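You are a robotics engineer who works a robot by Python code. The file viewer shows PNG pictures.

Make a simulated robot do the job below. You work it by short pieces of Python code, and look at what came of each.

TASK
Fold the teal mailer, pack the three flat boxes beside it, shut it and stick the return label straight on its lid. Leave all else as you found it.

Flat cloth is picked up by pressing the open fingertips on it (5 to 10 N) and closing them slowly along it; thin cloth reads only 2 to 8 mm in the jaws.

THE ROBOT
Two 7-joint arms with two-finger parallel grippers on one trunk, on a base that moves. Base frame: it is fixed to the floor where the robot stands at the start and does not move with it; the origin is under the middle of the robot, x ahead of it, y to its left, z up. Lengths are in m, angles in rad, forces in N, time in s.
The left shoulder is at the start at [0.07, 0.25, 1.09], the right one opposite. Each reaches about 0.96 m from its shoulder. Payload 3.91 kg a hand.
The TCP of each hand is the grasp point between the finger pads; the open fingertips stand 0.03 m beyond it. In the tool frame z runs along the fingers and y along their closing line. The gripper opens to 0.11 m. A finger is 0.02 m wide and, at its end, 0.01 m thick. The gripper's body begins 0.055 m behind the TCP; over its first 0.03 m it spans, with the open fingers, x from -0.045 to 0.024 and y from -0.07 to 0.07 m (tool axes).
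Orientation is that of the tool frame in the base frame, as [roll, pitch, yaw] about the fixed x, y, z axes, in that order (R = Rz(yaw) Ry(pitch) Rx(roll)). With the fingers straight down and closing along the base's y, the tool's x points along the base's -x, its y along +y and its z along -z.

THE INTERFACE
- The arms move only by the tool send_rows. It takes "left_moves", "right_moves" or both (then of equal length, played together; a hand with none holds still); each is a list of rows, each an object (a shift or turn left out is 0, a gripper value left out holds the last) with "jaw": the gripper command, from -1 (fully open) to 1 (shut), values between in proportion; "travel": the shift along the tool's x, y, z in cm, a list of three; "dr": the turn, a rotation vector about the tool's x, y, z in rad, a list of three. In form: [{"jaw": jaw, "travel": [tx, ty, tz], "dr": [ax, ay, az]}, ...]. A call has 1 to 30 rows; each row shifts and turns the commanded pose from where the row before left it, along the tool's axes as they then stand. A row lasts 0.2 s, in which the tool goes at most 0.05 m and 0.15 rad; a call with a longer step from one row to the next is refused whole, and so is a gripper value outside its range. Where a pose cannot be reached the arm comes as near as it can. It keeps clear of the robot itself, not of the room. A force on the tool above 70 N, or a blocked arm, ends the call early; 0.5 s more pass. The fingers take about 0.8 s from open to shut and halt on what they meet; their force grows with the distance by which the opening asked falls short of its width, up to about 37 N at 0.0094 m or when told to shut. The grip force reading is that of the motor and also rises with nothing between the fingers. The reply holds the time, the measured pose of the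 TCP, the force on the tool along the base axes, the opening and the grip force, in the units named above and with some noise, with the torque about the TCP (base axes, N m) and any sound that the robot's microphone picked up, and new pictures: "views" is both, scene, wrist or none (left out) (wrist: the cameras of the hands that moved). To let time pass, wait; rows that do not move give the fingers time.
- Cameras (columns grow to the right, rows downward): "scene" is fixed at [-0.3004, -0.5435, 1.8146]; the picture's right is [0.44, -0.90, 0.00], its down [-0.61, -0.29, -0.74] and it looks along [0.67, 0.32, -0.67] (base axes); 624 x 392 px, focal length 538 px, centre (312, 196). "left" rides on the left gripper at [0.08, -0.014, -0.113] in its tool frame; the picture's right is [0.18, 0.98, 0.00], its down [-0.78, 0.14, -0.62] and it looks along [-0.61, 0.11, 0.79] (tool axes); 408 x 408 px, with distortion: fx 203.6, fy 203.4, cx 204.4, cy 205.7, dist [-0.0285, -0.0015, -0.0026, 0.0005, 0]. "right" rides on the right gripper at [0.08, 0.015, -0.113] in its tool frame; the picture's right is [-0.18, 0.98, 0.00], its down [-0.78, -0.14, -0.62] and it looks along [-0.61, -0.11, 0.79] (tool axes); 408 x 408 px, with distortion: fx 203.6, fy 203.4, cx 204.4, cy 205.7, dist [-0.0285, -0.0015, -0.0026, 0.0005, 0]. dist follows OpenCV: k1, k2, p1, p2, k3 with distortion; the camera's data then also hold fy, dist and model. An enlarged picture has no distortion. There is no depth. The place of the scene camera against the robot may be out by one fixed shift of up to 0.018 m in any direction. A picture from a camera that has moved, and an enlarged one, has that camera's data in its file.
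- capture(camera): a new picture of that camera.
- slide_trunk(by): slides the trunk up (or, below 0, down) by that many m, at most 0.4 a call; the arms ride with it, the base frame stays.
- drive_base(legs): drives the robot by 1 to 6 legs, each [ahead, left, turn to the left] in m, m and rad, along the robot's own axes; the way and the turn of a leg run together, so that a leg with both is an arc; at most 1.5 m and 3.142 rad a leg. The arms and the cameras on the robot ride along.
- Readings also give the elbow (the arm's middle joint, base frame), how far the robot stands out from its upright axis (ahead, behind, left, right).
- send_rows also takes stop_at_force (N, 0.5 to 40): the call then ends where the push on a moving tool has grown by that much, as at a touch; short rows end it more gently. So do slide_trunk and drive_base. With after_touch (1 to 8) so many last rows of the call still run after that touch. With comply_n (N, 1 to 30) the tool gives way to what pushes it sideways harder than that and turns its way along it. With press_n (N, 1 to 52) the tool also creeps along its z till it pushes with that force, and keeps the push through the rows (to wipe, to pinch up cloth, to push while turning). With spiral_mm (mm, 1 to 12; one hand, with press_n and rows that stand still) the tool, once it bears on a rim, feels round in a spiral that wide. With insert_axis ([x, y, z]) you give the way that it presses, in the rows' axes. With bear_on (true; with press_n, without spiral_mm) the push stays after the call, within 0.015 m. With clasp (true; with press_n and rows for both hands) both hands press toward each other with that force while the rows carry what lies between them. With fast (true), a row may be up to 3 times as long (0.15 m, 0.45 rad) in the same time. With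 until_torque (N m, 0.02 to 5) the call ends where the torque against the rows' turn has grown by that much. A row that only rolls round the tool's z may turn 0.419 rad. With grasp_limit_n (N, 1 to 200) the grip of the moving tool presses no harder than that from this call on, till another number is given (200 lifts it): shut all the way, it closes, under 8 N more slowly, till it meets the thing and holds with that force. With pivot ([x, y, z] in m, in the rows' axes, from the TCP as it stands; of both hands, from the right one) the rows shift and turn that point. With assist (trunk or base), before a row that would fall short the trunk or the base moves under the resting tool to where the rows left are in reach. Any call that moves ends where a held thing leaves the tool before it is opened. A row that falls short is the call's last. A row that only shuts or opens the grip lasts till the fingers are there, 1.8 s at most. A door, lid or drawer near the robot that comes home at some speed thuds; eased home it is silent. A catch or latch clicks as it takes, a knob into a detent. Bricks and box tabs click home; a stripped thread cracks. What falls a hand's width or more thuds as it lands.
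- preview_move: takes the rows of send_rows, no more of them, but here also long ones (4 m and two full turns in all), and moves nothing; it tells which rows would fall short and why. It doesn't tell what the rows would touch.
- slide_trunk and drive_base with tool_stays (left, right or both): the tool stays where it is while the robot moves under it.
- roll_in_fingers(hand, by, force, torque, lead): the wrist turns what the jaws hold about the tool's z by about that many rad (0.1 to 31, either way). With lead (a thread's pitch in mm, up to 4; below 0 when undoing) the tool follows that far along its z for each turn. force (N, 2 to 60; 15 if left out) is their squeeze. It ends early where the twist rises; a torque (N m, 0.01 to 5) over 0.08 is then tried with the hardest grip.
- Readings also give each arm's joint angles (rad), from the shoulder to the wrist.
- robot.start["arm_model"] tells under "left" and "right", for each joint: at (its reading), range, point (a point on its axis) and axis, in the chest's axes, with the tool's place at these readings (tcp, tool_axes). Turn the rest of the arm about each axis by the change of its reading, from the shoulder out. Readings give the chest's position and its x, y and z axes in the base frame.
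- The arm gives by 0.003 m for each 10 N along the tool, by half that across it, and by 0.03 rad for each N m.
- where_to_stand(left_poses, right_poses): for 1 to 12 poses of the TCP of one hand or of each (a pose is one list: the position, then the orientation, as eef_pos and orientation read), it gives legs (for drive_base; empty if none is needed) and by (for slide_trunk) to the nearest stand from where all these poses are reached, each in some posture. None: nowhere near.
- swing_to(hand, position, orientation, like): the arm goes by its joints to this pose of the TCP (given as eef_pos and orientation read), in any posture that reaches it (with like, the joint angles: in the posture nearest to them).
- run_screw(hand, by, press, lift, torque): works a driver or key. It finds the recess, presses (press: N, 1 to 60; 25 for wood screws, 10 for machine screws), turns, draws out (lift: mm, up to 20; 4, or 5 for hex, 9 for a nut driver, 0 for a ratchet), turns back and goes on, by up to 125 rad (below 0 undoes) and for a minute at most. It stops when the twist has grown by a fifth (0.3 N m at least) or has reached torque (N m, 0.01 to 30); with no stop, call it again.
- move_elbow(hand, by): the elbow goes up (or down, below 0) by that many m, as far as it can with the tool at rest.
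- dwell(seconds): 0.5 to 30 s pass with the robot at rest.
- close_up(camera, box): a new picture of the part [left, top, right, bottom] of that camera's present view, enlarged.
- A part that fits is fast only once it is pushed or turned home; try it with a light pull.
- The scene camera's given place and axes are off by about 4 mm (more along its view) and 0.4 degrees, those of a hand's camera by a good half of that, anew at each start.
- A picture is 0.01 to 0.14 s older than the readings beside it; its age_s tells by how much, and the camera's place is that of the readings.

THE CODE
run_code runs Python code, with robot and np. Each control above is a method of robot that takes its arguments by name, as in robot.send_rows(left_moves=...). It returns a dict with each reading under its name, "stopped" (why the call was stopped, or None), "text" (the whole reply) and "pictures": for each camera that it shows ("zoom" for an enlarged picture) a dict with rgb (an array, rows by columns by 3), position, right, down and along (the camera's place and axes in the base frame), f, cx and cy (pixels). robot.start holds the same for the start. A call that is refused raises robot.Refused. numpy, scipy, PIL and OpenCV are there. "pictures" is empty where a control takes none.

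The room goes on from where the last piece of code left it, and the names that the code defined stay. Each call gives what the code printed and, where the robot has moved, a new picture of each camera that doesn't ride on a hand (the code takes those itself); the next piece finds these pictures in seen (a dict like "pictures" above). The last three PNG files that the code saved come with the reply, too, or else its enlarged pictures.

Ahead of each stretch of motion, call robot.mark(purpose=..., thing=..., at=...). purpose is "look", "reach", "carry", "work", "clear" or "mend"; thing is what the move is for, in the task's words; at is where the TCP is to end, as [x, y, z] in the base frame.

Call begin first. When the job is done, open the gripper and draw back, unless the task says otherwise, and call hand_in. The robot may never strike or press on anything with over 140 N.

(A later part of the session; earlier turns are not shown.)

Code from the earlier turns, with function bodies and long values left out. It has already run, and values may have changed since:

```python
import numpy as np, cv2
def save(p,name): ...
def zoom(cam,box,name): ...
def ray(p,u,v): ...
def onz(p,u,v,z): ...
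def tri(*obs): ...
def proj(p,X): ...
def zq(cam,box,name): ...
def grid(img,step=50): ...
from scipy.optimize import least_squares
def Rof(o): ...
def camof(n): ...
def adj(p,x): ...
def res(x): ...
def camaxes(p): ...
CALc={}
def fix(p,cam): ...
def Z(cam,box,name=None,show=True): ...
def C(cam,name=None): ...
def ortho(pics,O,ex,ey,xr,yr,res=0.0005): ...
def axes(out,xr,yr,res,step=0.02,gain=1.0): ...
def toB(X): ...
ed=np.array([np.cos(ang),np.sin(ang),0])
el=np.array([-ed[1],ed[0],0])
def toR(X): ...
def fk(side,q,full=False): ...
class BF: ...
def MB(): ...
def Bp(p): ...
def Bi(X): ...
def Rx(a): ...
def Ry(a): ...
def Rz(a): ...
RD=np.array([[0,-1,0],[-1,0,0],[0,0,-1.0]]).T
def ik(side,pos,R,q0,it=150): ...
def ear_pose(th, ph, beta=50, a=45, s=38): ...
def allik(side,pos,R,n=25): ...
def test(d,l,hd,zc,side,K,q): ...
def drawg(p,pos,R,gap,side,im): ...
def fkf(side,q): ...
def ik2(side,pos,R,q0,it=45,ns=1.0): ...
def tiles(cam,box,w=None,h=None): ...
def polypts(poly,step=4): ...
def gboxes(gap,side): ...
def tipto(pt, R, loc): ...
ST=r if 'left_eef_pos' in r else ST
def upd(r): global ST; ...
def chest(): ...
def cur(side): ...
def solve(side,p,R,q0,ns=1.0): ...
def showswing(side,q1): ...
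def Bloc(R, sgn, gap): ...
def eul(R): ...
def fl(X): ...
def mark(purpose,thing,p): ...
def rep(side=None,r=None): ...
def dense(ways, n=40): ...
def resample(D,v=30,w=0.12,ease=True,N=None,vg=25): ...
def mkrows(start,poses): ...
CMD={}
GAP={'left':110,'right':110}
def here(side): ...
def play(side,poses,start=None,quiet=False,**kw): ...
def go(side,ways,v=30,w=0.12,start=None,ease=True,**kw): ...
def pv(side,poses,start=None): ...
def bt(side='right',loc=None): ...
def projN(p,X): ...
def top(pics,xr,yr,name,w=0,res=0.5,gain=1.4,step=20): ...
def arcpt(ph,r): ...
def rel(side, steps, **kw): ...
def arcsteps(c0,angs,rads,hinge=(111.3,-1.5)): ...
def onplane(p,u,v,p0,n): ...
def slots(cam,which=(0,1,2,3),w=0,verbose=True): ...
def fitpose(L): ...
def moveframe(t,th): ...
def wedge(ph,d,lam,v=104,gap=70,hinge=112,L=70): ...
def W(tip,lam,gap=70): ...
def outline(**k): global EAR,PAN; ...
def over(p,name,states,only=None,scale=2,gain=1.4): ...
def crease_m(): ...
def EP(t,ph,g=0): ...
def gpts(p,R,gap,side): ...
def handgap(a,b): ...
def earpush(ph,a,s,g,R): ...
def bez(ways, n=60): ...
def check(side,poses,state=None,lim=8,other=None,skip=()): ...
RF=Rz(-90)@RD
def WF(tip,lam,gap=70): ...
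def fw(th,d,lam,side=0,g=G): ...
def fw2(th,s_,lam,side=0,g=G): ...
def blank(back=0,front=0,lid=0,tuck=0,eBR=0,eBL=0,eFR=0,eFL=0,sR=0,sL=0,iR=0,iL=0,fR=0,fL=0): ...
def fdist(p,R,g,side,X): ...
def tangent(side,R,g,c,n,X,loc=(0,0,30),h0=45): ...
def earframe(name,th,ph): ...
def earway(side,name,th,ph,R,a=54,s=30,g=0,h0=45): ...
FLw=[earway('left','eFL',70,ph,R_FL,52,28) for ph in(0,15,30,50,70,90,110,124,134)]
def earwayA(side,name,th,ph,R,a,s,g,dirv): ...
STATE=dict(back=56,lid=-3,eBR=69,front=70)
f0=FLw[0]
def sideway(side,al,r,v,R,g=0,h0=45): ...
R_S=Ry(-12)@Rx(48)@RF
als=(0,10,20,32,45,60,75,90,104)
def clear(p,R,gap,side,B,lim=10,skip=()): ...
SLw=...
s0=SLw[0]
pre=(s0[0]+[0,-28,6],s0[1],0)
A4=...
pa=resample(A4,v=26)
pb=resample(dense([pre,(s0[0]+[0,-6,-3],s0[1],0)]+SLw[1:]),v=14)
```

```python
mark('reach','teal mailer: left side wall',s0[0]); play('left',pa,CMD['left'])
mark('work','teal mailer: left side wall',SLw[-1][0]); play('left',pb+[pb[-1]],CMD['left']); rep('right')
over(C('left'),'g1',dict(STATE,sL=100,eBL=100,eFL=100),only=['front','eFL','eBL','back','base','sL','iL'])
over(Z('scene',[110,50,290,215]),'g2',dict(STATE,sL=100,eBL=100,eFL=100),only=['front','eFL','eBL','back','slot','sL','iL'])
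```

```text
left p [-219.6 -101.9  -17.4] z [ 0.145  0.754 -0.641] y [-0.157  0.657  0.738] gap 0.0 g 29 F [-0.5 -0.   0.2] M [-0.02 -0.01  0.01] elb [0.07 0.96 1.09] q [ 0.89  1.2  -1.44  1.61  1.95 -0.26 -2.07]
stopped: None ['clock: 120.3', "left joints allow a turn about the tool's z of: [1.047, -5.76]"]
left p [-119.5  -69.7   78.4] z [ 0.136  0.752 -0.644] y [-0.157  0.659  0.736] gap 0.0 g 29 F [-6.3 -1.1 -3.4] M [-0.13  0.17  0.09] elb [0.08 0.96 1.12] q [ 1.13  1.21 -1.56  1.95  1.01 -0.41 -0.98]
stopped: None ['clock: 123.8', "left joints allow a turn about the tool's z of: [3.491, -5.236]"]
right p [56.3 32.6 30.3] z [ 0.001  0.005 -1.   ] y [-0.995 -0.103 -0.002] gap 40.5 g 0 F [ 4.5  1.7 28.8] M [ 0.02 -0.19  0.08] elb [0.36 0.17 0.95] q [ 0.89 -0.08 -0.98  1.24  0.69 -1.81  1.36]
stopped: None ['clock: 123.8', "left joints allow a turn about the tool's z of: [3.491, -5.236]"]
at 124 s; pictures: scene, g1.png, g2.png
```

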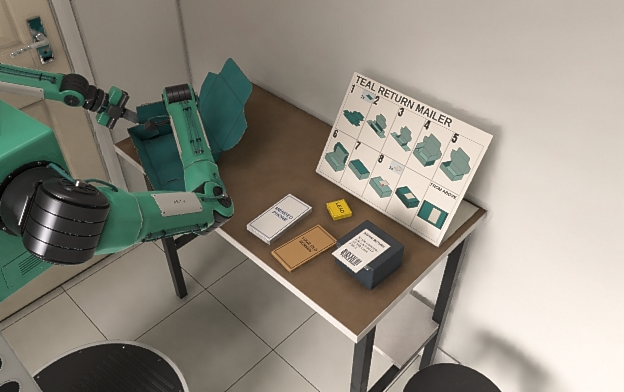

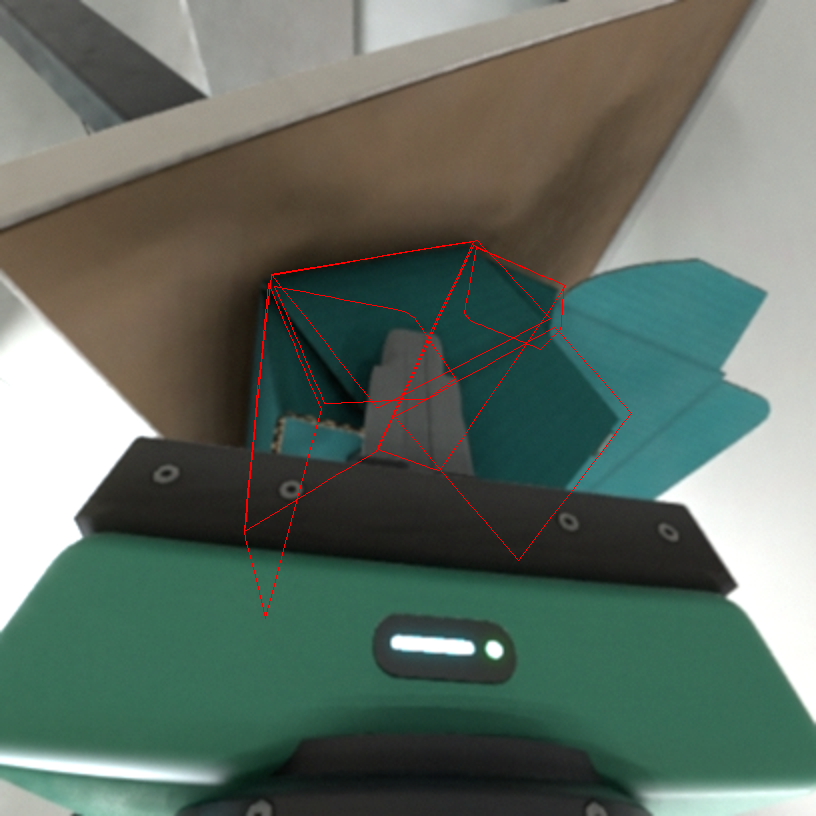

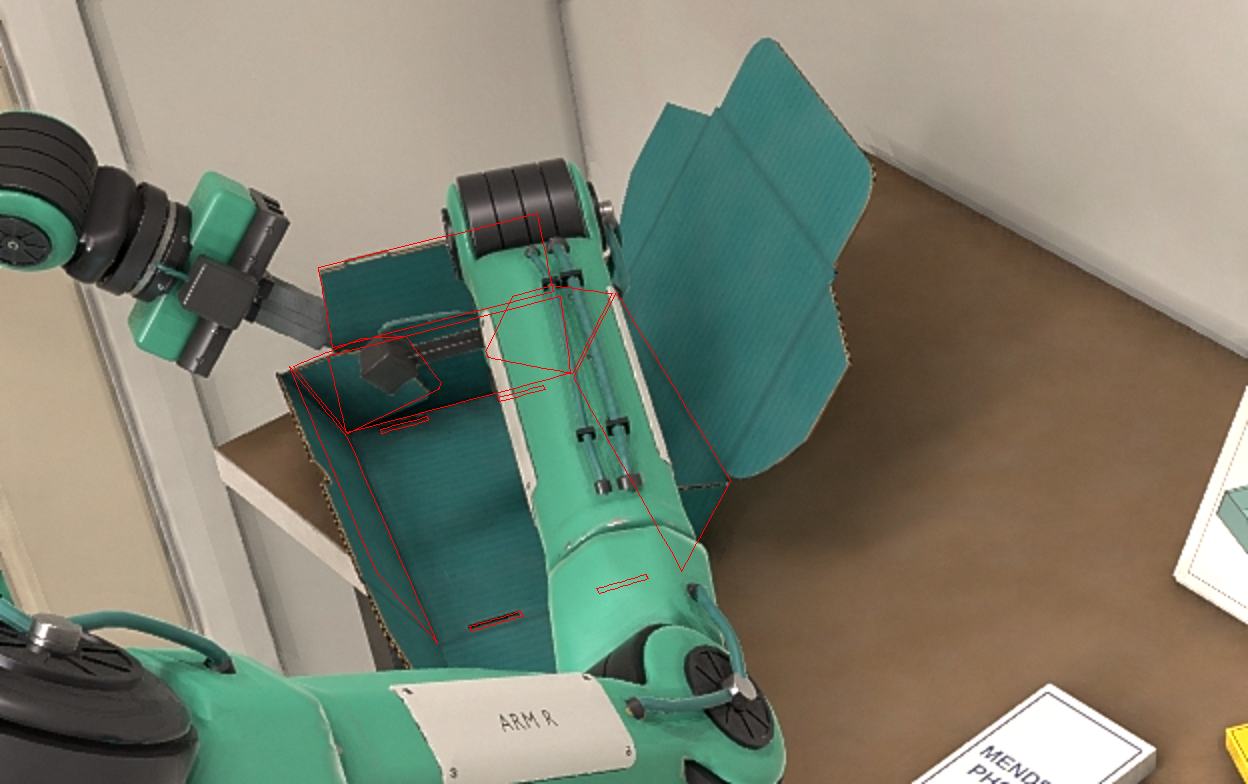

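```python
def bothrows(pl_,sl_,pr_,sr_):
    a=mkrows(sl_,pl_);b=mkrows(sr_,pr_); n=max(len(a),len(b)); return a+[{}]*(n-len(a)),b+[{}]*(n-len(b))
def play2(pl_,pr_,sl_=None,sr_=None,**kw):
    sl_=sl_ or here('left'); sr_=sr_ or here('right'); a,b=bothrows(pl_,sl_,pr_,sr_)
    r=upd(robot.send_rows(left_moves=a,right_moves=b,**kw))
    for s,p in(('left',pl_),('right',pr_)):
        CMD[s]=p[-1]
        if p[-1][2] is not None: GAP[s]=p[-1][2]
    rep(); return r
STATE.update(sL=50,front=68,back=57,eBL=75,eFL=75)
pHL=tipto([-52,0,0],RF,[0,0,30])
relL=resample(dense([SLw[-1],SLw[-2],SLw[-3],SLw[-4],SLw[-5]]),v=22); 
AL=bez([SLw[-5],(SLw[-5][0]+[0,-55,35],Rx(38)@RF,0),(np.array([-120,-130,170]),Rx(18)@RF,20),(pHL+[0,-5,120],RF,40),(pHL+[0,0,7],RF,40)])
R_FR=Rz(28)@Rx(26)@RD
phs=(0,15,30,50,70,90,110,124,134)
FRw=[earway('right','eFR',69,ph,R_FR,52,28) for ph in phs]
for w_,ph in zip(FRw,phs):
    q,e,E=solve('right',w_[0],w_[1],np.array(ST['right_joint angles']))
    print(ph,np.round(w_[0]),clear(*w_,'right',blank(**dict(STATE,eFR=ph)),8),'%.0f'%handgap((pHL,RF,40),w_),np.round(q,2),np.round(E,2))
stR=here('right'); stR=(stR[0]+[0,0,-9],stR[1],40)
preR=(FRw[0][0]+[3,-14,0],R_FR,0)
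AR=bez([stR,(stR[0]+[5,-10,110],stR[1],30),(np.array([150,-110,150]),Rz(20)@Rx(15)@RD,10),(preR[0]+[0,-35,55],R_FR,0),preR])
pl_=resample(AL,N=15); pr_=resample(AR,N=13)
check('left',resample(AL,v=8)[3:],STATE,other=preR); check('right',resample(AR,v=8)[2:],STATE)
print([round(handgap(a,pr_[min(i,12)])) for i,a in enumerate(pl_)])
print(max(np.linalg.norm(x['travel']) for x in mkrows(SLw[-5],pl_)),max(np.linalg.norm(x['dr']) for x in mkrows(SLw[-5],pl_)))
pv('right',pr_+resample(dense([preR]+FRw),v=14),stR)
```

```text
0 [ 169. -110.   48.] ['f+/eFR 3', 'f-/eFR -0', 'F+/eFR 3', 'F-/eFR 1'] 141 [ 1.38  0.14 -1.9   2.03  0.82 -1.53  2.01] [0.44 0.1  1.11]
15 [171. -95.  53.] ['f+/eFR 1', 'f-/eFR -0', 'F+/eFR 2', 'F-/eFR 1'] 135 [ 1.4   0.17 -1.89  2.03  0.83 -1.51  1.98] [0.44 0.08 1.12]
30 [169. -82.  58.] ['f+/eFR -0', 'f-/eFR 0', 'F+/eFR 2', 'F-/eFR 3'] 128 [ 1.41  0.19 -1.88  2.02  0.84 -1.49  1.95] [0.44 0.08 1.12]
50 [162. -68.  64.] ['f+/eFR -0', 'f-/eFR 4', 'F+/eFR 2', 'F-/eFR 8'] 118 [ 1.42  0.2  -1.86  1.99  0.86 -1.48  1.91] [0.44 0.07 1.13]
70 [149. -55.  69.] ['f+/eFR 1', 'f-/eFR 6', 'F+/eFR 0'] 103 [ 1.43  0.2  -1.84  1.95  0.88 -1.46  1.86] [0.44 0.07 1.13]
90 [133. -47.  72.] ['f+/eFR 0', 'F+/eFR 2'] 85 [ 1.43  0.17 -1.83  1.89  0.89 -1.45  1.83] [0.44 0.08 1.13]
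110 [111. -46.  72.] ['f+/eFR 0', 'F+/eFR 0'] 65 [ 1.42  0.13 -1.81  1.83  0.9  -1.44  1.8 ] [0.44 0.1  1.13]
124 [100. -48.  71.] ['f+/eFR 2', 'F+/eFR 0'] 54 [ 1.41  0.11 -1.8   1.79  0.91 -1.44  1.79] [0.44 0.11 1.13]
134 [ 93. -50.  71.] ['f+/eFR 2', 'F+/eFR 1'] 48 [ 1.41  0.09 -1.8   1.77  0.91 -1.45  1.79] [0.44 0.12 1.12]
left rows 35 hands 150 {'f+/iL': (-1.0, 2), 'F+/iL': (8.0, 0), 'f+/sL': (3.0, 2), 'f-/sL': (7.0, 2), 'f+/base': (7.0, 34), 'f-/base': (7.0, 34)}
right rows 37 hands 121 {}
[184, 180, 170, 159, 151, 141, 131, 128, 128, 133, 146, 151, 149, 150, 151]
2.1468250770348325 0.08604814368068102
every row is in reach
at 124 s; pictures: scene
```

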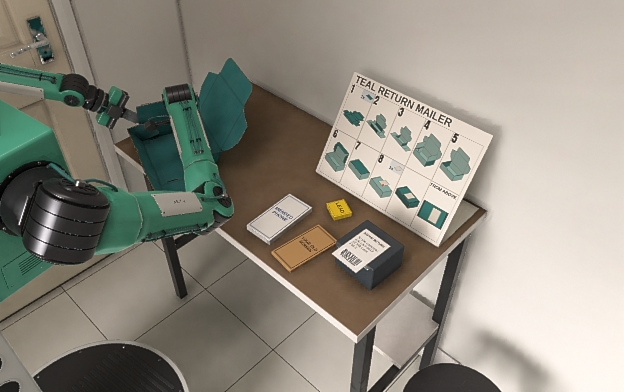

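```python
e0=(SLw[-5][0]+[-6,-12,0],R_S,0)
relL=resample(dense([SLw[-1],SLw[-2],SLw[-3],SLw[-4],e0]),v=22)
AL=bez([e0,(e0[0]+[-5,-85,20],Rx(40)@RF,0),(np.array([-120,-150,170]),Rx(18)@RF,20),(pHL+[0,0,130],RF,40),(pHL+[0,0,7],RF,40)])
check('left',resample(AL,v=6)[1:],STATE,other=preR)
pl_=resample(AL,N=14); pr_=resample(AR,N=13)
mark('clear','teal mailer: left side wall',e0[0]); play('left',relL,CMD['left'])
mark('reach','teal mailer',pHL)
play2(pl_,pr_,CMD['left'],stR)
over(Z('scene',[110,50,290,215]),'g2',STATE)
over(C('left'),'g1',STATE,only=['front','eFL','eBL','back','base','sL','iL','slot'])
over(C('right'),'g3',STATE,only=['front','eFR','eBR','back','base','sR','iR','slot'])
```

```text
left rows 54 hands 150 {'f+/base': (7.0, 53), 'f-/base': (7.0, 53)}
left p [-193.1  -82.4   39.3] z [ 0.143  0.755 -0.64 ] y [-0.156  0.656  0.739] gap 0.0 g 29 F [ 0.9 -0.8 -0.4] M [-0.01 -0.01  0.02] elb [0.08 0.96 1.13] q [ 1.14  1.23 -1.64  1.74  1.61 -0.27 -1.62]
stopped: None ['clock: 125.4', "left joints allow a turn about the tool's z of: [1.396, -5.585]"]
left p [-53.4   0.7  37. ] z [ 0.009  0.016 -1.   ] y [0.001 1.    0.016] gap 40.2 g 0 F [ 0.6 -0.1  0.2] M [0.01 0.01 0.  ] elb [0.27 0.85 1.13] q [ 1.38  0.67 -1.71  1.57  1.41 -1.3  -1.11]
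right p [ 175.1 -127.2   43.9] z [-0.206  0.382 -0.901] y [-0.883 -0.469  0.003] gap 0.0 g 26 F [ 0.3 -0.4  0.4] M [-0.01  0.01 -0.01] elb [0.42 0.08 1.03] q [ 1.16  0.16 -1.74  2.06  0.68 -1.72  1.89]
stopped: None ['clock: 129.5', "left joints allow a turn about the tool's z of: [1.745, -4.189]", "right joints allow a turn about the tool's z of: [2.269, -4.189]"]
at 130 s; pictures: scene, g2.png, g1.png, g3.png
```

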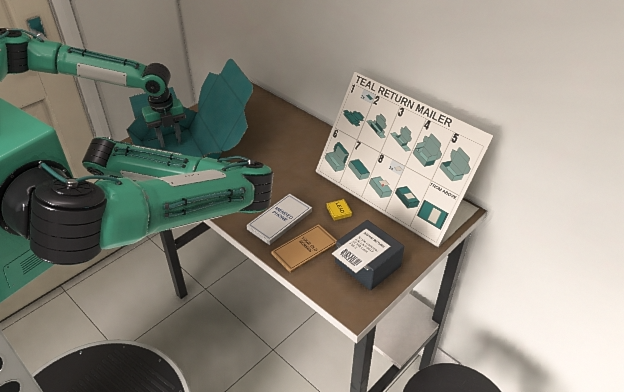

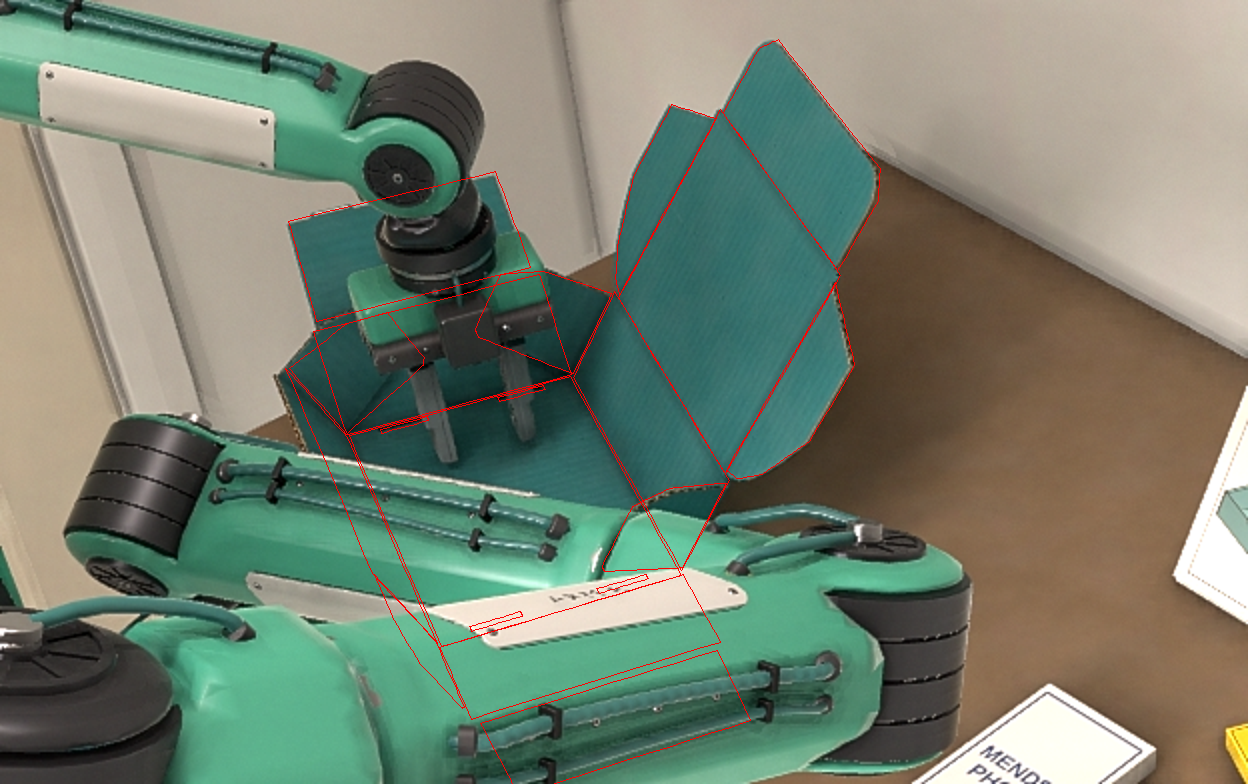

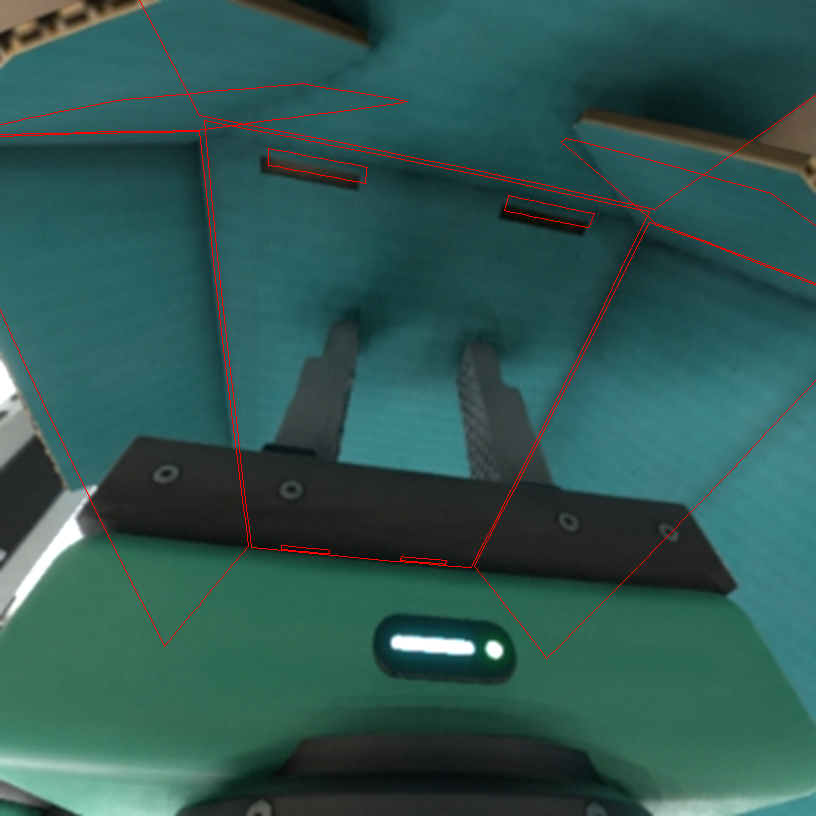

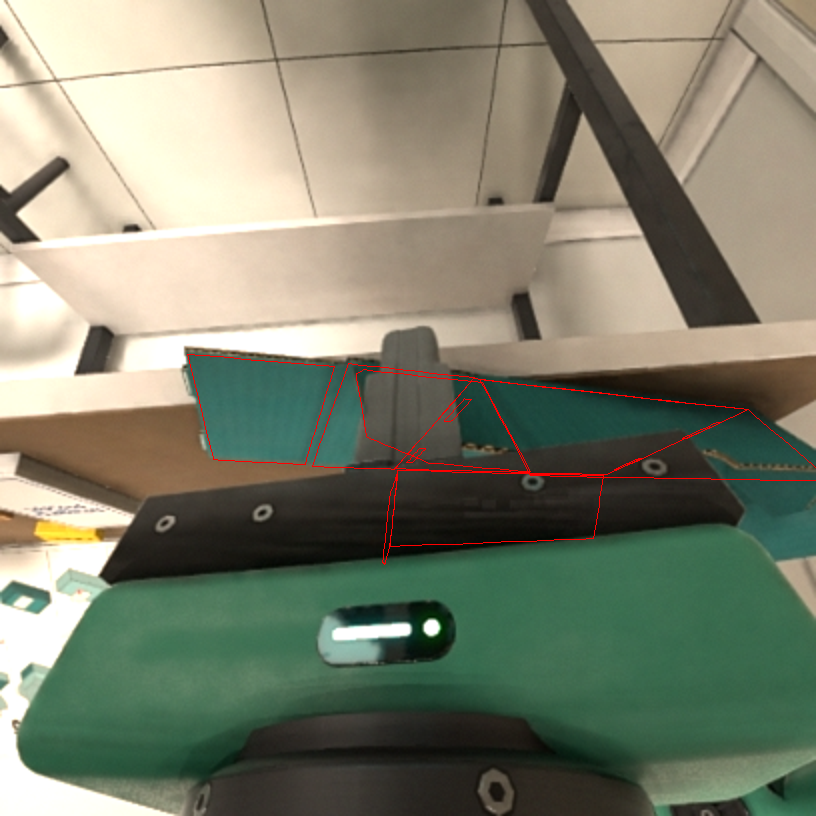

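```python
mark('work','teal mailer',pHL)
r=upd(robot.send_rows(left_moves=[{'travel':[0,0,0.4]},{'travel':[0,0,0.3]},{},{},{},{}],press_n=25,bear_on=True)); rep('left')
STATE.update(front=60,eFL=68)
FRw=[earway('right','eFR',th_,ph,R_FR,52,30) for ph,th_ in zip(phs,(59,61,62,62,62,62,61,60,60))]
mark('work','teal mailer: front right ear',FRw[-1][0])
go('right',FRw,v=14)
over(C('right'),'g3',dict(STATE,eFR=134),only=['front','eFR','eBR','back','base','sR','iR','slot'])
R_SR=Rz(30)@Rx(48)@RD
SRw=[sideway('right',al,r,v,R_SR) for al,r,v in zip(als,(98,96,88,74,62,57,57,57,57),(-54,-54,-53,-52,-50,-48,-48,-48,-48))]
for w_,al in zip(SRw,als):
    q,e,E=solve('right',w_[0],w_[1],np.array(ST['right_joint angles']))
    print(al,np.round(w_[0]),[c for c in clear(*w_,'right',blank(**dict(STATE,sR=al,eFR=69)),12) if 'table' in c or c[0] not in 'fF' or 'front' in c],'%.0f'%handgap(here('left'),w_),np.round(q,2),np.round(E,2),np.round(toR(Bp(w_[0]-190*w_[1][:,2])),2))
```

```text
left p [-52.5   1.   29.6] z [ 0.002  0.006 -1.   ] y [0.002 1.    0.006] gap 40.4 g 1 F [-1.8 -6.7 25.9] M [-0.52  0.03 -0.03] elb [0.28 0.84 1.12] q [ 1.37  0.65 -1.71  1.55  1.41 -1.3  -1.13]
stopped: None ['clock: 130.9', "left joints allow a turn about the tool's z of: [1.745, -4.189]"]
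right p [ 91.3 -58.9  76.1] z [-0.204  0.389 -0.898] y [-0.883 -0.469 -0.003] gap 0.0 g 26 F [ 1.3 -0.4  1.1] M [0.01 0.02 0.01] elb [0.43 0.11 1.07] q [ 1.26  0.09 -1.64  1.78  0.8  -1.6   1.7 ]
stopped: None ['clock: 134.5', "right joints allow a turn about the tool's z of: [2.094, -5.061]"]
0 [224. -73. -23.] [] 208 [ 0.58  0.39 -1.49  2.07 -0.22 -1.62  1.44] [ 0.27 -0.03  0.88] [0.24 0.34 0.91]
10 [227. -73.   0.] [] 208 [ 0.67  0.4  -1.54  2.12 -0.16 -1.68  1.49] [ 0.3  -0.03  0.9 ] [0.24 0.34 0.93]
20 [220. -72.  20.] [] 200 [ 0.84  0.38 -1.66  2.14 -0.03 -1.73  1.62] [ 0.34 -0.01  0.94] [0.24 0.34 0.95]
32 [204. -71.  34.] [] 185 [ 1.01  0.32 -1.78  2.13  0.1  -1.74  1.76] [0.38 0.02 0.99] [0.25 0.36 0.96]
45 [189. -69.  45.] ['rail/iR 10'] 170 [ 1.12  0.27 -1.84  2.1   0.2  -1.73  1.85] [0.41 0.04 1.02] [0.25 0.37 0.97]
60 [174. -67.  58.] [] 155 [ 1.23  0.22 -1.89  2.08  0.3  -1.71  1.92] [0.42 0.06 1.06] [0.26 0.39 0.99]
75 [156. -67.  71.] [] 139 [ 1.31  0.17 -1.91  2.05  0.38 -1.69  1.96] [0.43 0.08 1.08] [0.27 0.4  1.  ]
90 [139. -67.  77.] [] 124 [ 1.34  0.13 -1.9   2.02  0.42 -1.67  1.97] [0.44 0.1  1.09] [0.27 0.42 1.01]
104 [124. -67.  78.] [] 111 [ 1.33  0.1  -1.89  1.97  0.43 -1.66  1.95] [0.44 0.11 1.09] [0.28 0.43 1.01]
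at 135 s; pictures: scene, g3.png
```

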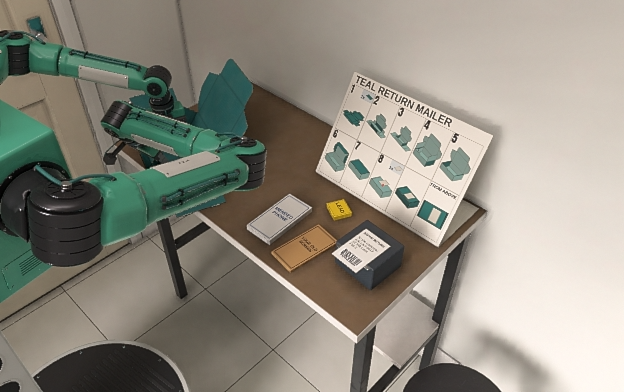

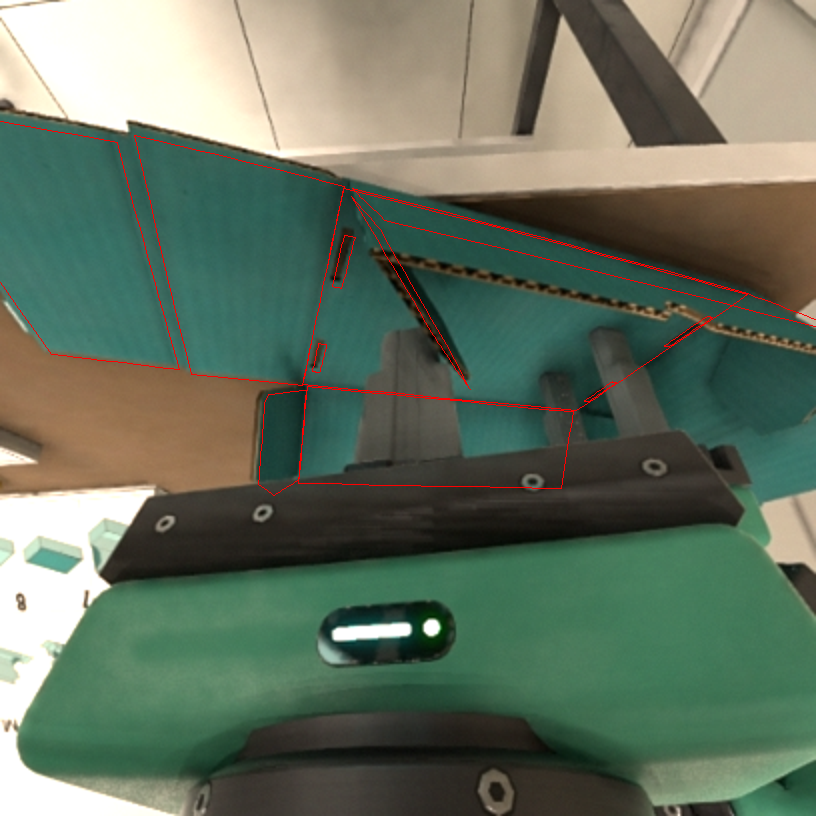

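```python
STATE.update(eFR=69,front=66)
als=(0,10,20,32,45,60,75,90,102)
R_SR=Rz(32)@Rx(45)@RD
SRw=[sideway('right',al,r,v,R_SR) for al,r,v in zip(als,(100,98,90,76,63,57,57,57,57),(-57,-56,-55,-53,-50,-48,-48,-48,-48))]
s0=SRw[0]; pre=(s0[0]+[10,-26,6],s0[1],0)
A4=dense([FRw[-1],FRw[-3],FRw[-4]])+bez([FRw[-4],(np.array([185,-35,85]),R_FR,0),(np.array([235,-105,80]),Rz(30)@Rx(38)@RD,0),(pre[0]+[8,-25,35],R_SR,0),pre])
check('right',resample(A4,v=8)[9:],STATE)
pa=resample(A4,v=26); pb=resample(dense([pre,(s0[0]+[2,-6,-3],s0[1],0)]+SRw[1:]),v=14); r=pv('right',pa+pb,CMD['right'])
if 'every row' in r['text']:
    mark('reach','teal mailer: right side wall',s0[0]); play('right',pa,CMD['right'])
    over(C('right'),'g3',STATE,only=['front','eFR','eBR','back','base','sR','iR','slot'])
```

```text
right rows 22 hands 116 {}
every row is in reach
right p [ 234.  -100.   -16.9] z [-0.371  0.601 -0.708] y [-0.85  -0.527 -0.001] gap 0.0 g 26 F [-0.1  0.  -0.2] M [-0.   -0.01 -0.03] elb [0.4  0.03 1.01] q [ 1.11  0.28 -2.03  2.13  0.15 -1.69  1.99]
stopped: None ['clock: 137.0', "right joints allow a turn about the tool's z of: [2.618, -5.76]"]
at 137 s; pictures: scene, g3.png
```

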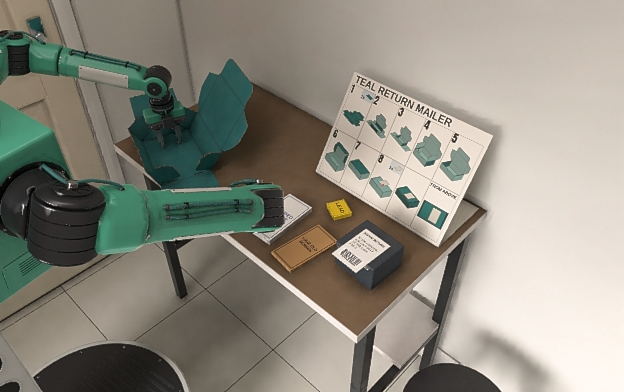

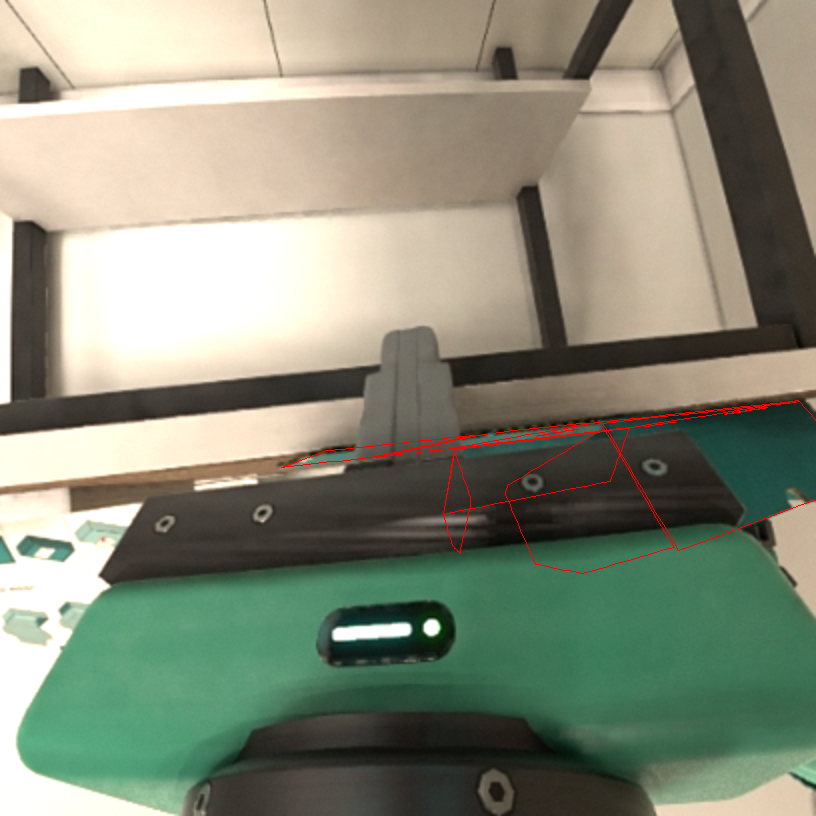

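```python
mark('work','teal mailer: right side wall',SRw[-1][0]); play('right',pb+[pb[-1]],CMD['right']); rep('left')
over(C('right'),'g3',dict(STATE,sR=100,eBR=100,eFR=100),only=['front','eFR','eBR','back','base','sR','iR','slot'])
over(Z('scene',[110,50,290,215]),'g2',dict(STATE,sR=100,eBR=100,eFR=100))
```

```text
right p [127.2 -65.8  77.6] z [-0.364  0.599 -0.714] y [-0.851 -0.524 -0.006] gap 0.0 g 26 F [ 4.6 -0.  -3.4] M [-0.07 -0.16 -0.09] elb [0.43 0.09 1.07] q [ 1.28  0.14 -1.81  1.98  0.45 -1.66  1.84]
stopped: None ['clock: 140.5', "right joints allow a turn about the tool's z of: [2.269, -3.142]"]
left p [-51.7   2.9  29.5] z [ 0.003  0.006 -1.   ] y [-0.002  1.     0.006] gap 40.1 g 0 F [-2.1 -1.  24.8] M [-0.48  0.11  0.1 ] elb [0.28 0.84 1.12] q [ 1.37  0.65 -1.7   1.55  1.41 -1.3  -1.12]
stopped: None ['clock: 140.5', "right joints allow a turn about the tool's z of: [2.269, -3.142]"]
at 140 s; pictures: scene, g3.png, g2.png
```

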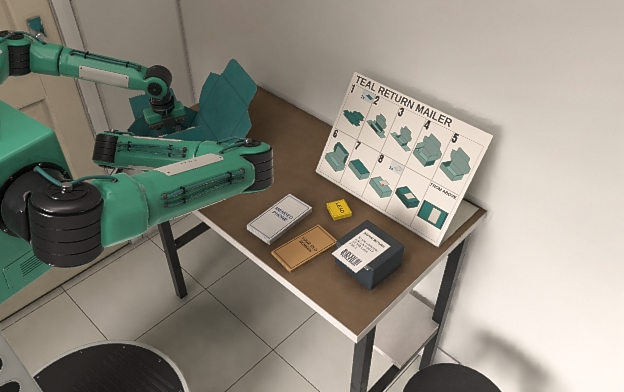

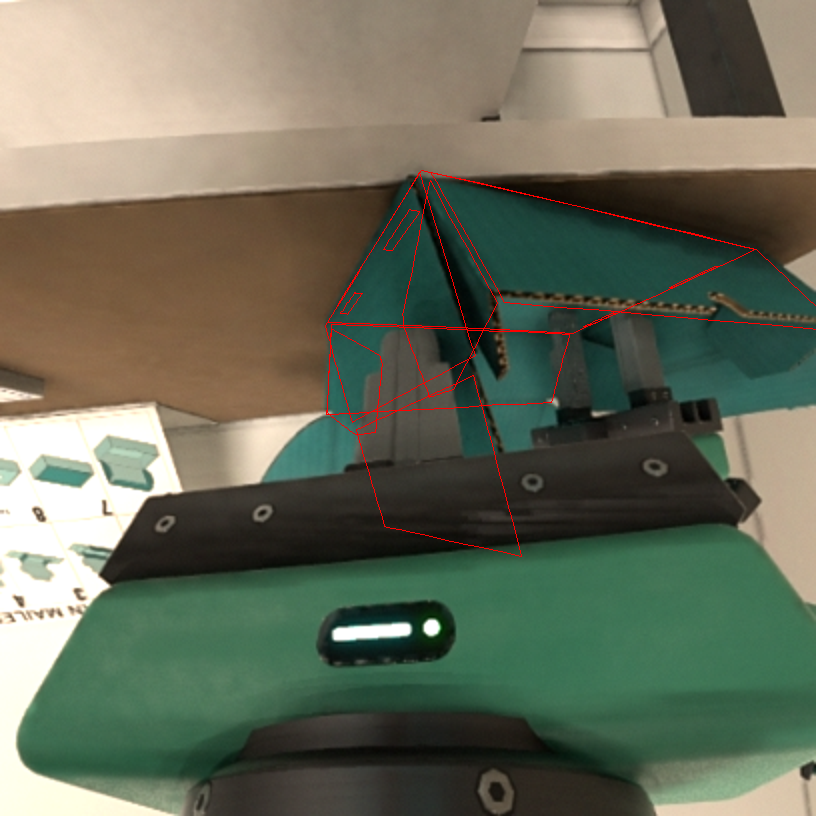

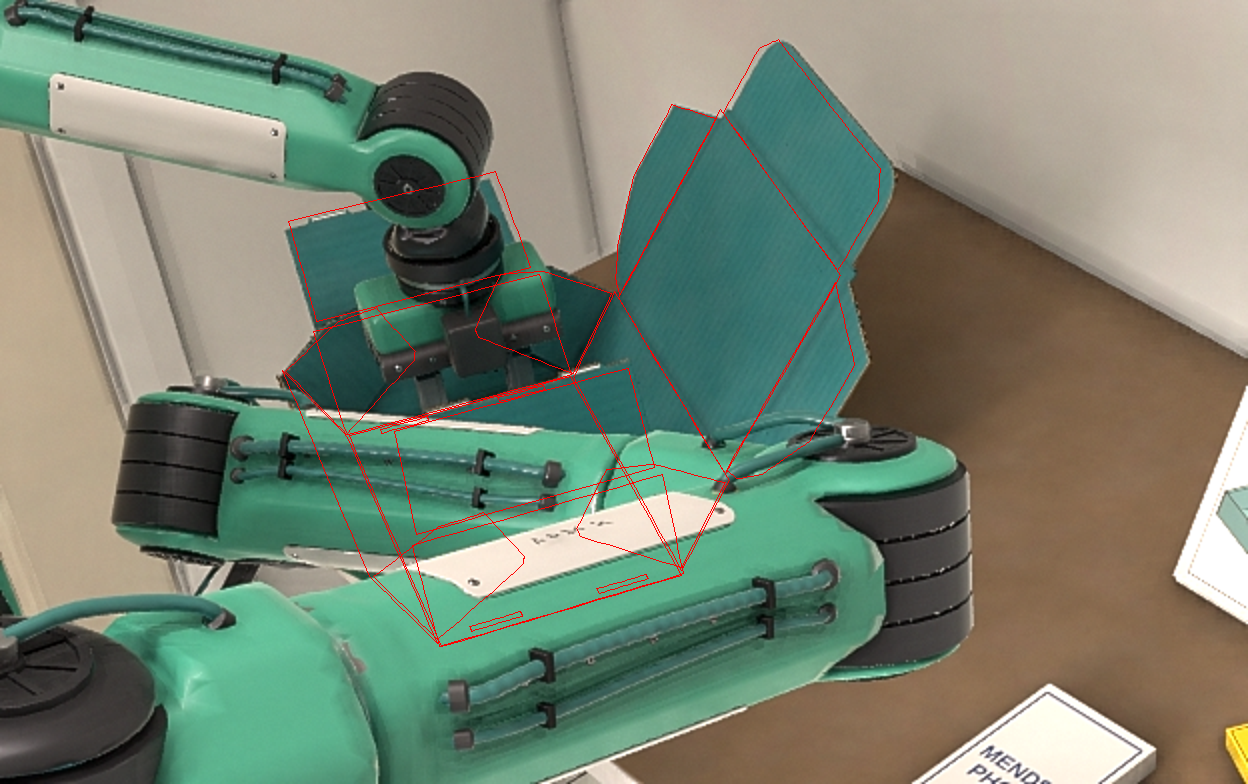

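```python
STATE.update(sR=50,sL=48,front=64,back=57,eFR=72,eBR=74,eFL=70,eBL=73)
VR=-4
def rollpose(side,A,lam,g,back=False,v=VR):
    m=1 if side=='right' else -1; R=Ry(m*lam)@Rx(3)@RD; sA=np.sign(R[:,1]@[-m,0,0])
    return (tipto([m*A[0],v,A[1]],R,[0,sA*(g/2+(9 if back else 0)),30]),R,g)
k0=rollpose('right',(216,86),20,62,True); print(k0[0])
e0=(SRw[-5][0]+[8,-8,-2],R_SR,0)
A5=dense([SRw[-1],SRw[-2],SRw[-3],SRw[-4],e0])+bez([e0,(np.array([255,-95,45]),Rz(22)@Ry(8)@Rx(32)@RD,20),(k0[0]+[35,-25,-15],k0[1],55),k0])
check('right',resample(A5[161:],v=6),STATE)
pa=resample(A5,v=22); r=pv('right',pa,CMD['right'])
if 'every row' in r['text']:
    mark('reach','teal mailer: right inner wall',k0[0]); play('right',pa,CMD['right'])
    over(C('right'),'g3',STATE,only=['front','eFR','eBR','back','base','sR','iR','slot'])
    over(Z('scene',[110,50,290,215]),'g2',STATE)
    over(C('left'),'g1',STATE,only=['front','eFL','eBL','back','base','sL','iL','slot'])
    slots('left');slots('right')
```

```text
[263.8342  -5.5701 100.4713]
right rows 26 hands 182 {}
every row is in reach
right p [262.9  -4.5 100.2] z [-0.338  0.051 -0.94 ] y [-0.941  0.001  0.338] gap 62.5 g 0 F [-0.5  0.2 -0.5] M [0.   0.03 0.01] elb [ 0.38 -0.12  1.07] q [ 1.19  0.69 -1.47  2.16  1.08 -1.3   1.95]
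stopped: None ['clock: 144.5', "right joints allow a turn about the tool's z of: [1.571, -5.411]"]
left 2 [-106.9   37.7] d [ 1.8 -1.3] [  5.4   31.2  147.32]
left 3 [-105.3  -41.2] d [ 3.4 -2.2] [  5.4   31.2  146.48]
right 0 [107.9  44.4] d [-0.8  5.4] [  5.4   31.2  151.68]
right 1 [110.1 -32.1] d [1.4 6.9] [ 4.2 31.2 79.4]
at 144 s; pictures: scene, g3.png, g2.png, g1.png
```

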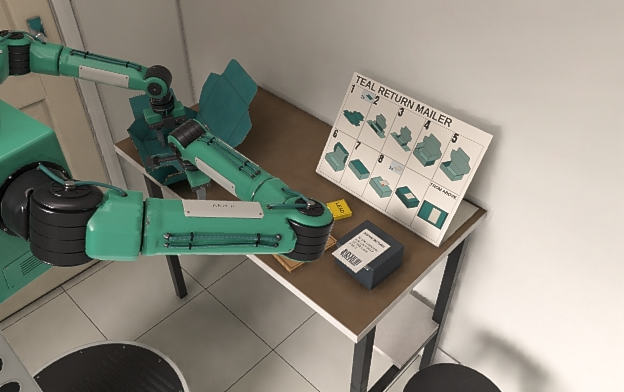

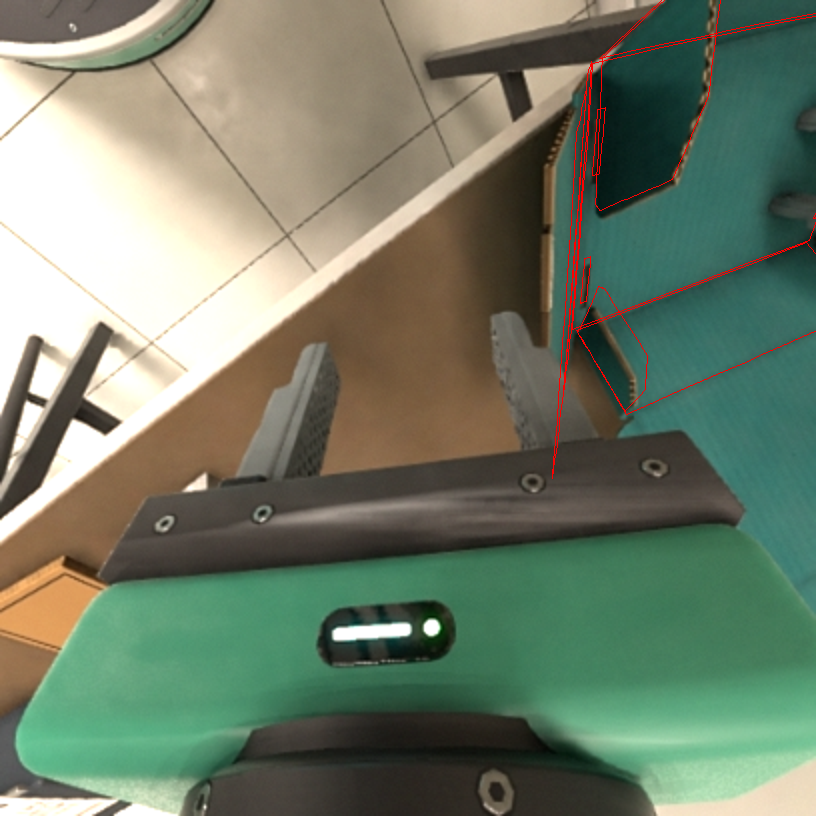

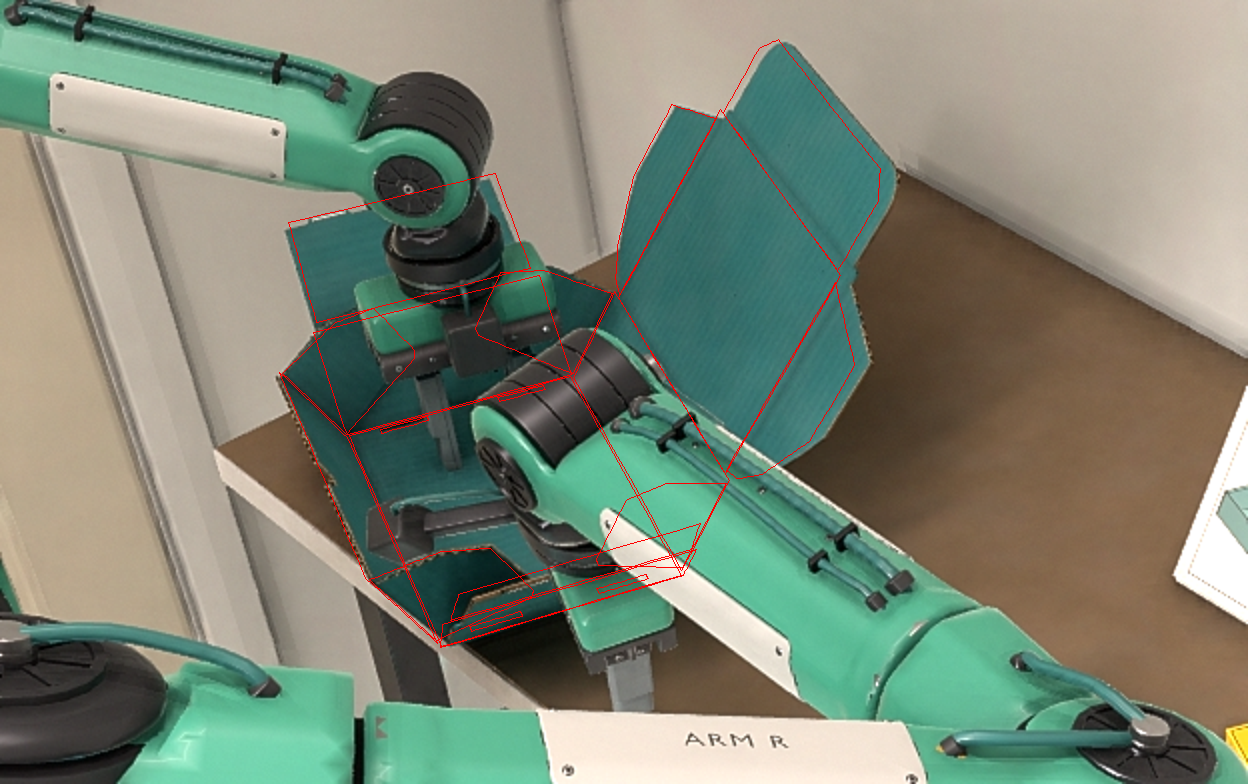

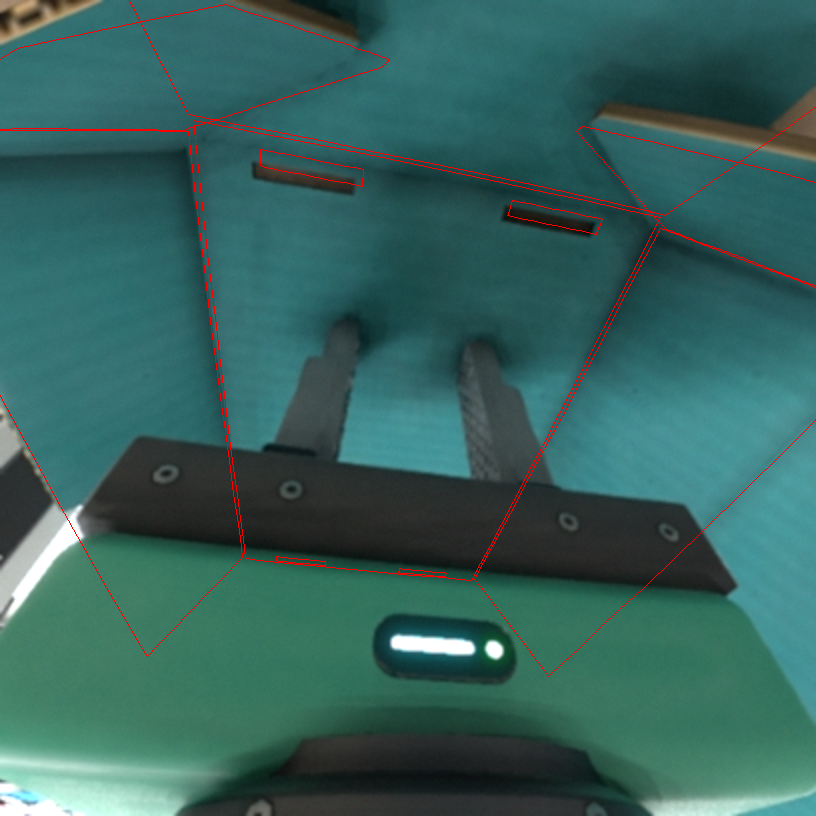

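```python
def intool(p,side):
    Rt=Rof(ST[side+'_orientation']); t=np.array(ST[side+'_eef_pos']); q=dict(p)
    q['position']=Rt.T@(np.array(p['position'])-t)
    for k in('right','down','along'): q[k]=Rt.T@np.array(p[k])
    return q
OBS={'left':[([80,140,148,208],[((1,-1),(316,86)),((-1,-1),(321,221))]),([250,165,318,233],[((1,1),(162,76)),((-1,1),(107,193))])],
     'right':[([90,165,158,233],[((1,-1),(273,66)),((-1,-1),(324,181))]),([260,135,328,203],[((1,1),(109,105)),((-1,1),(103,244))])]}
NEW={}
for side in OBS:
    L=[(intool(robot.close_up(camera=side,box=b)['pictures']['zoom'],side),o) for b,o in OBS[side]]
    print(side,L[0][0]['position'])
    def rs(x,pri=True):
        out=[]
        for p,o in L:
            A=camaxes(p); q=adj(p,np.r_[A@x[:3],A@x[3:6]])
            for (sx,sy),uv in o: out+=list((proj(q,[sx*x[6],sy*0.055,0.03])-uv)/2.5)
        return np.r_[out,x[:3]/0.002,x[3:6]/0.004,(x[6]-0.0095)/0.001]
    print(' raw',np.round(rs(np.r_[np.zeros(6),0.0095])[:8]*2.5,1),'\n old',np.round(rs(np.r_[CALc[side],0.0095])[:8]*2.5,1))
    s_=least_squares(rs,np.r_[np.zeros(6),0.0095]); print(' new',np.round(s_.fun[:8]*2.5,1),s_.x,'old x',CALc[side]); NEW[side]=s_.x[:6]
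CALc.update(NEW)
a=slots('left');b=slots('right')
```

```text
left [ 0.0811 -0.0153 -0.1112]
 raw [ 10.1  10.6   9.6   5.3 -15.1   6.1 -11.1   1.7] 
 old [ 19.8  -6.9  18.5 -11.2  -6.6  -9.6  -3.3 -13.2]
 new [ 0.4 -0.1  0.8  0.3 -1.2 -0.1 -0.  -0.1] [-0.0002  0.0001  0.0043 -0.0005 -0.0003 -0.0002  0.0096] old x [-0.0011  0.0019 -0.0001 -0.002  -0.0004 -0.0012]
right [ 0.0792  0.0144 -0.1128]
 raw [ -1.7   0.9  -2.1  -0.7 -17.3   3.5 -15.8  -4. ] 
 old [ -7.3  -7.6  -7.4  -8.8 -24.5  -5.9 -22.5 -13.2]
 new [-0.1 -0.8  0.9  1.6 -0.4  0.9 -0.5 -1.8] [-0.001  -0.0004  0.0025 -0.0001 -0.0005 -0.0021  0.0097] old x [ 0.0006  0.001  -0.0002 -0.0015  0.0012  0.0009]
left 2 [-106.7   37. ] d [ 2. -2.] [  5.    30.   136.92]
left 3 [-105.2  -39.2] d [ 3.5 -0.2] [  5.2   30.2  138.12]
right 0 [112.4  41.6] d [3.7 2.6] [  5.6   30.4  147.08]
right 1 [114.6 -33.3] d [5.9 5.7] [ 4.2  30.4  75.44]
at 144 s; pictures: 757_zoom.png, 759_zoom.png, 760_zoom.png
```

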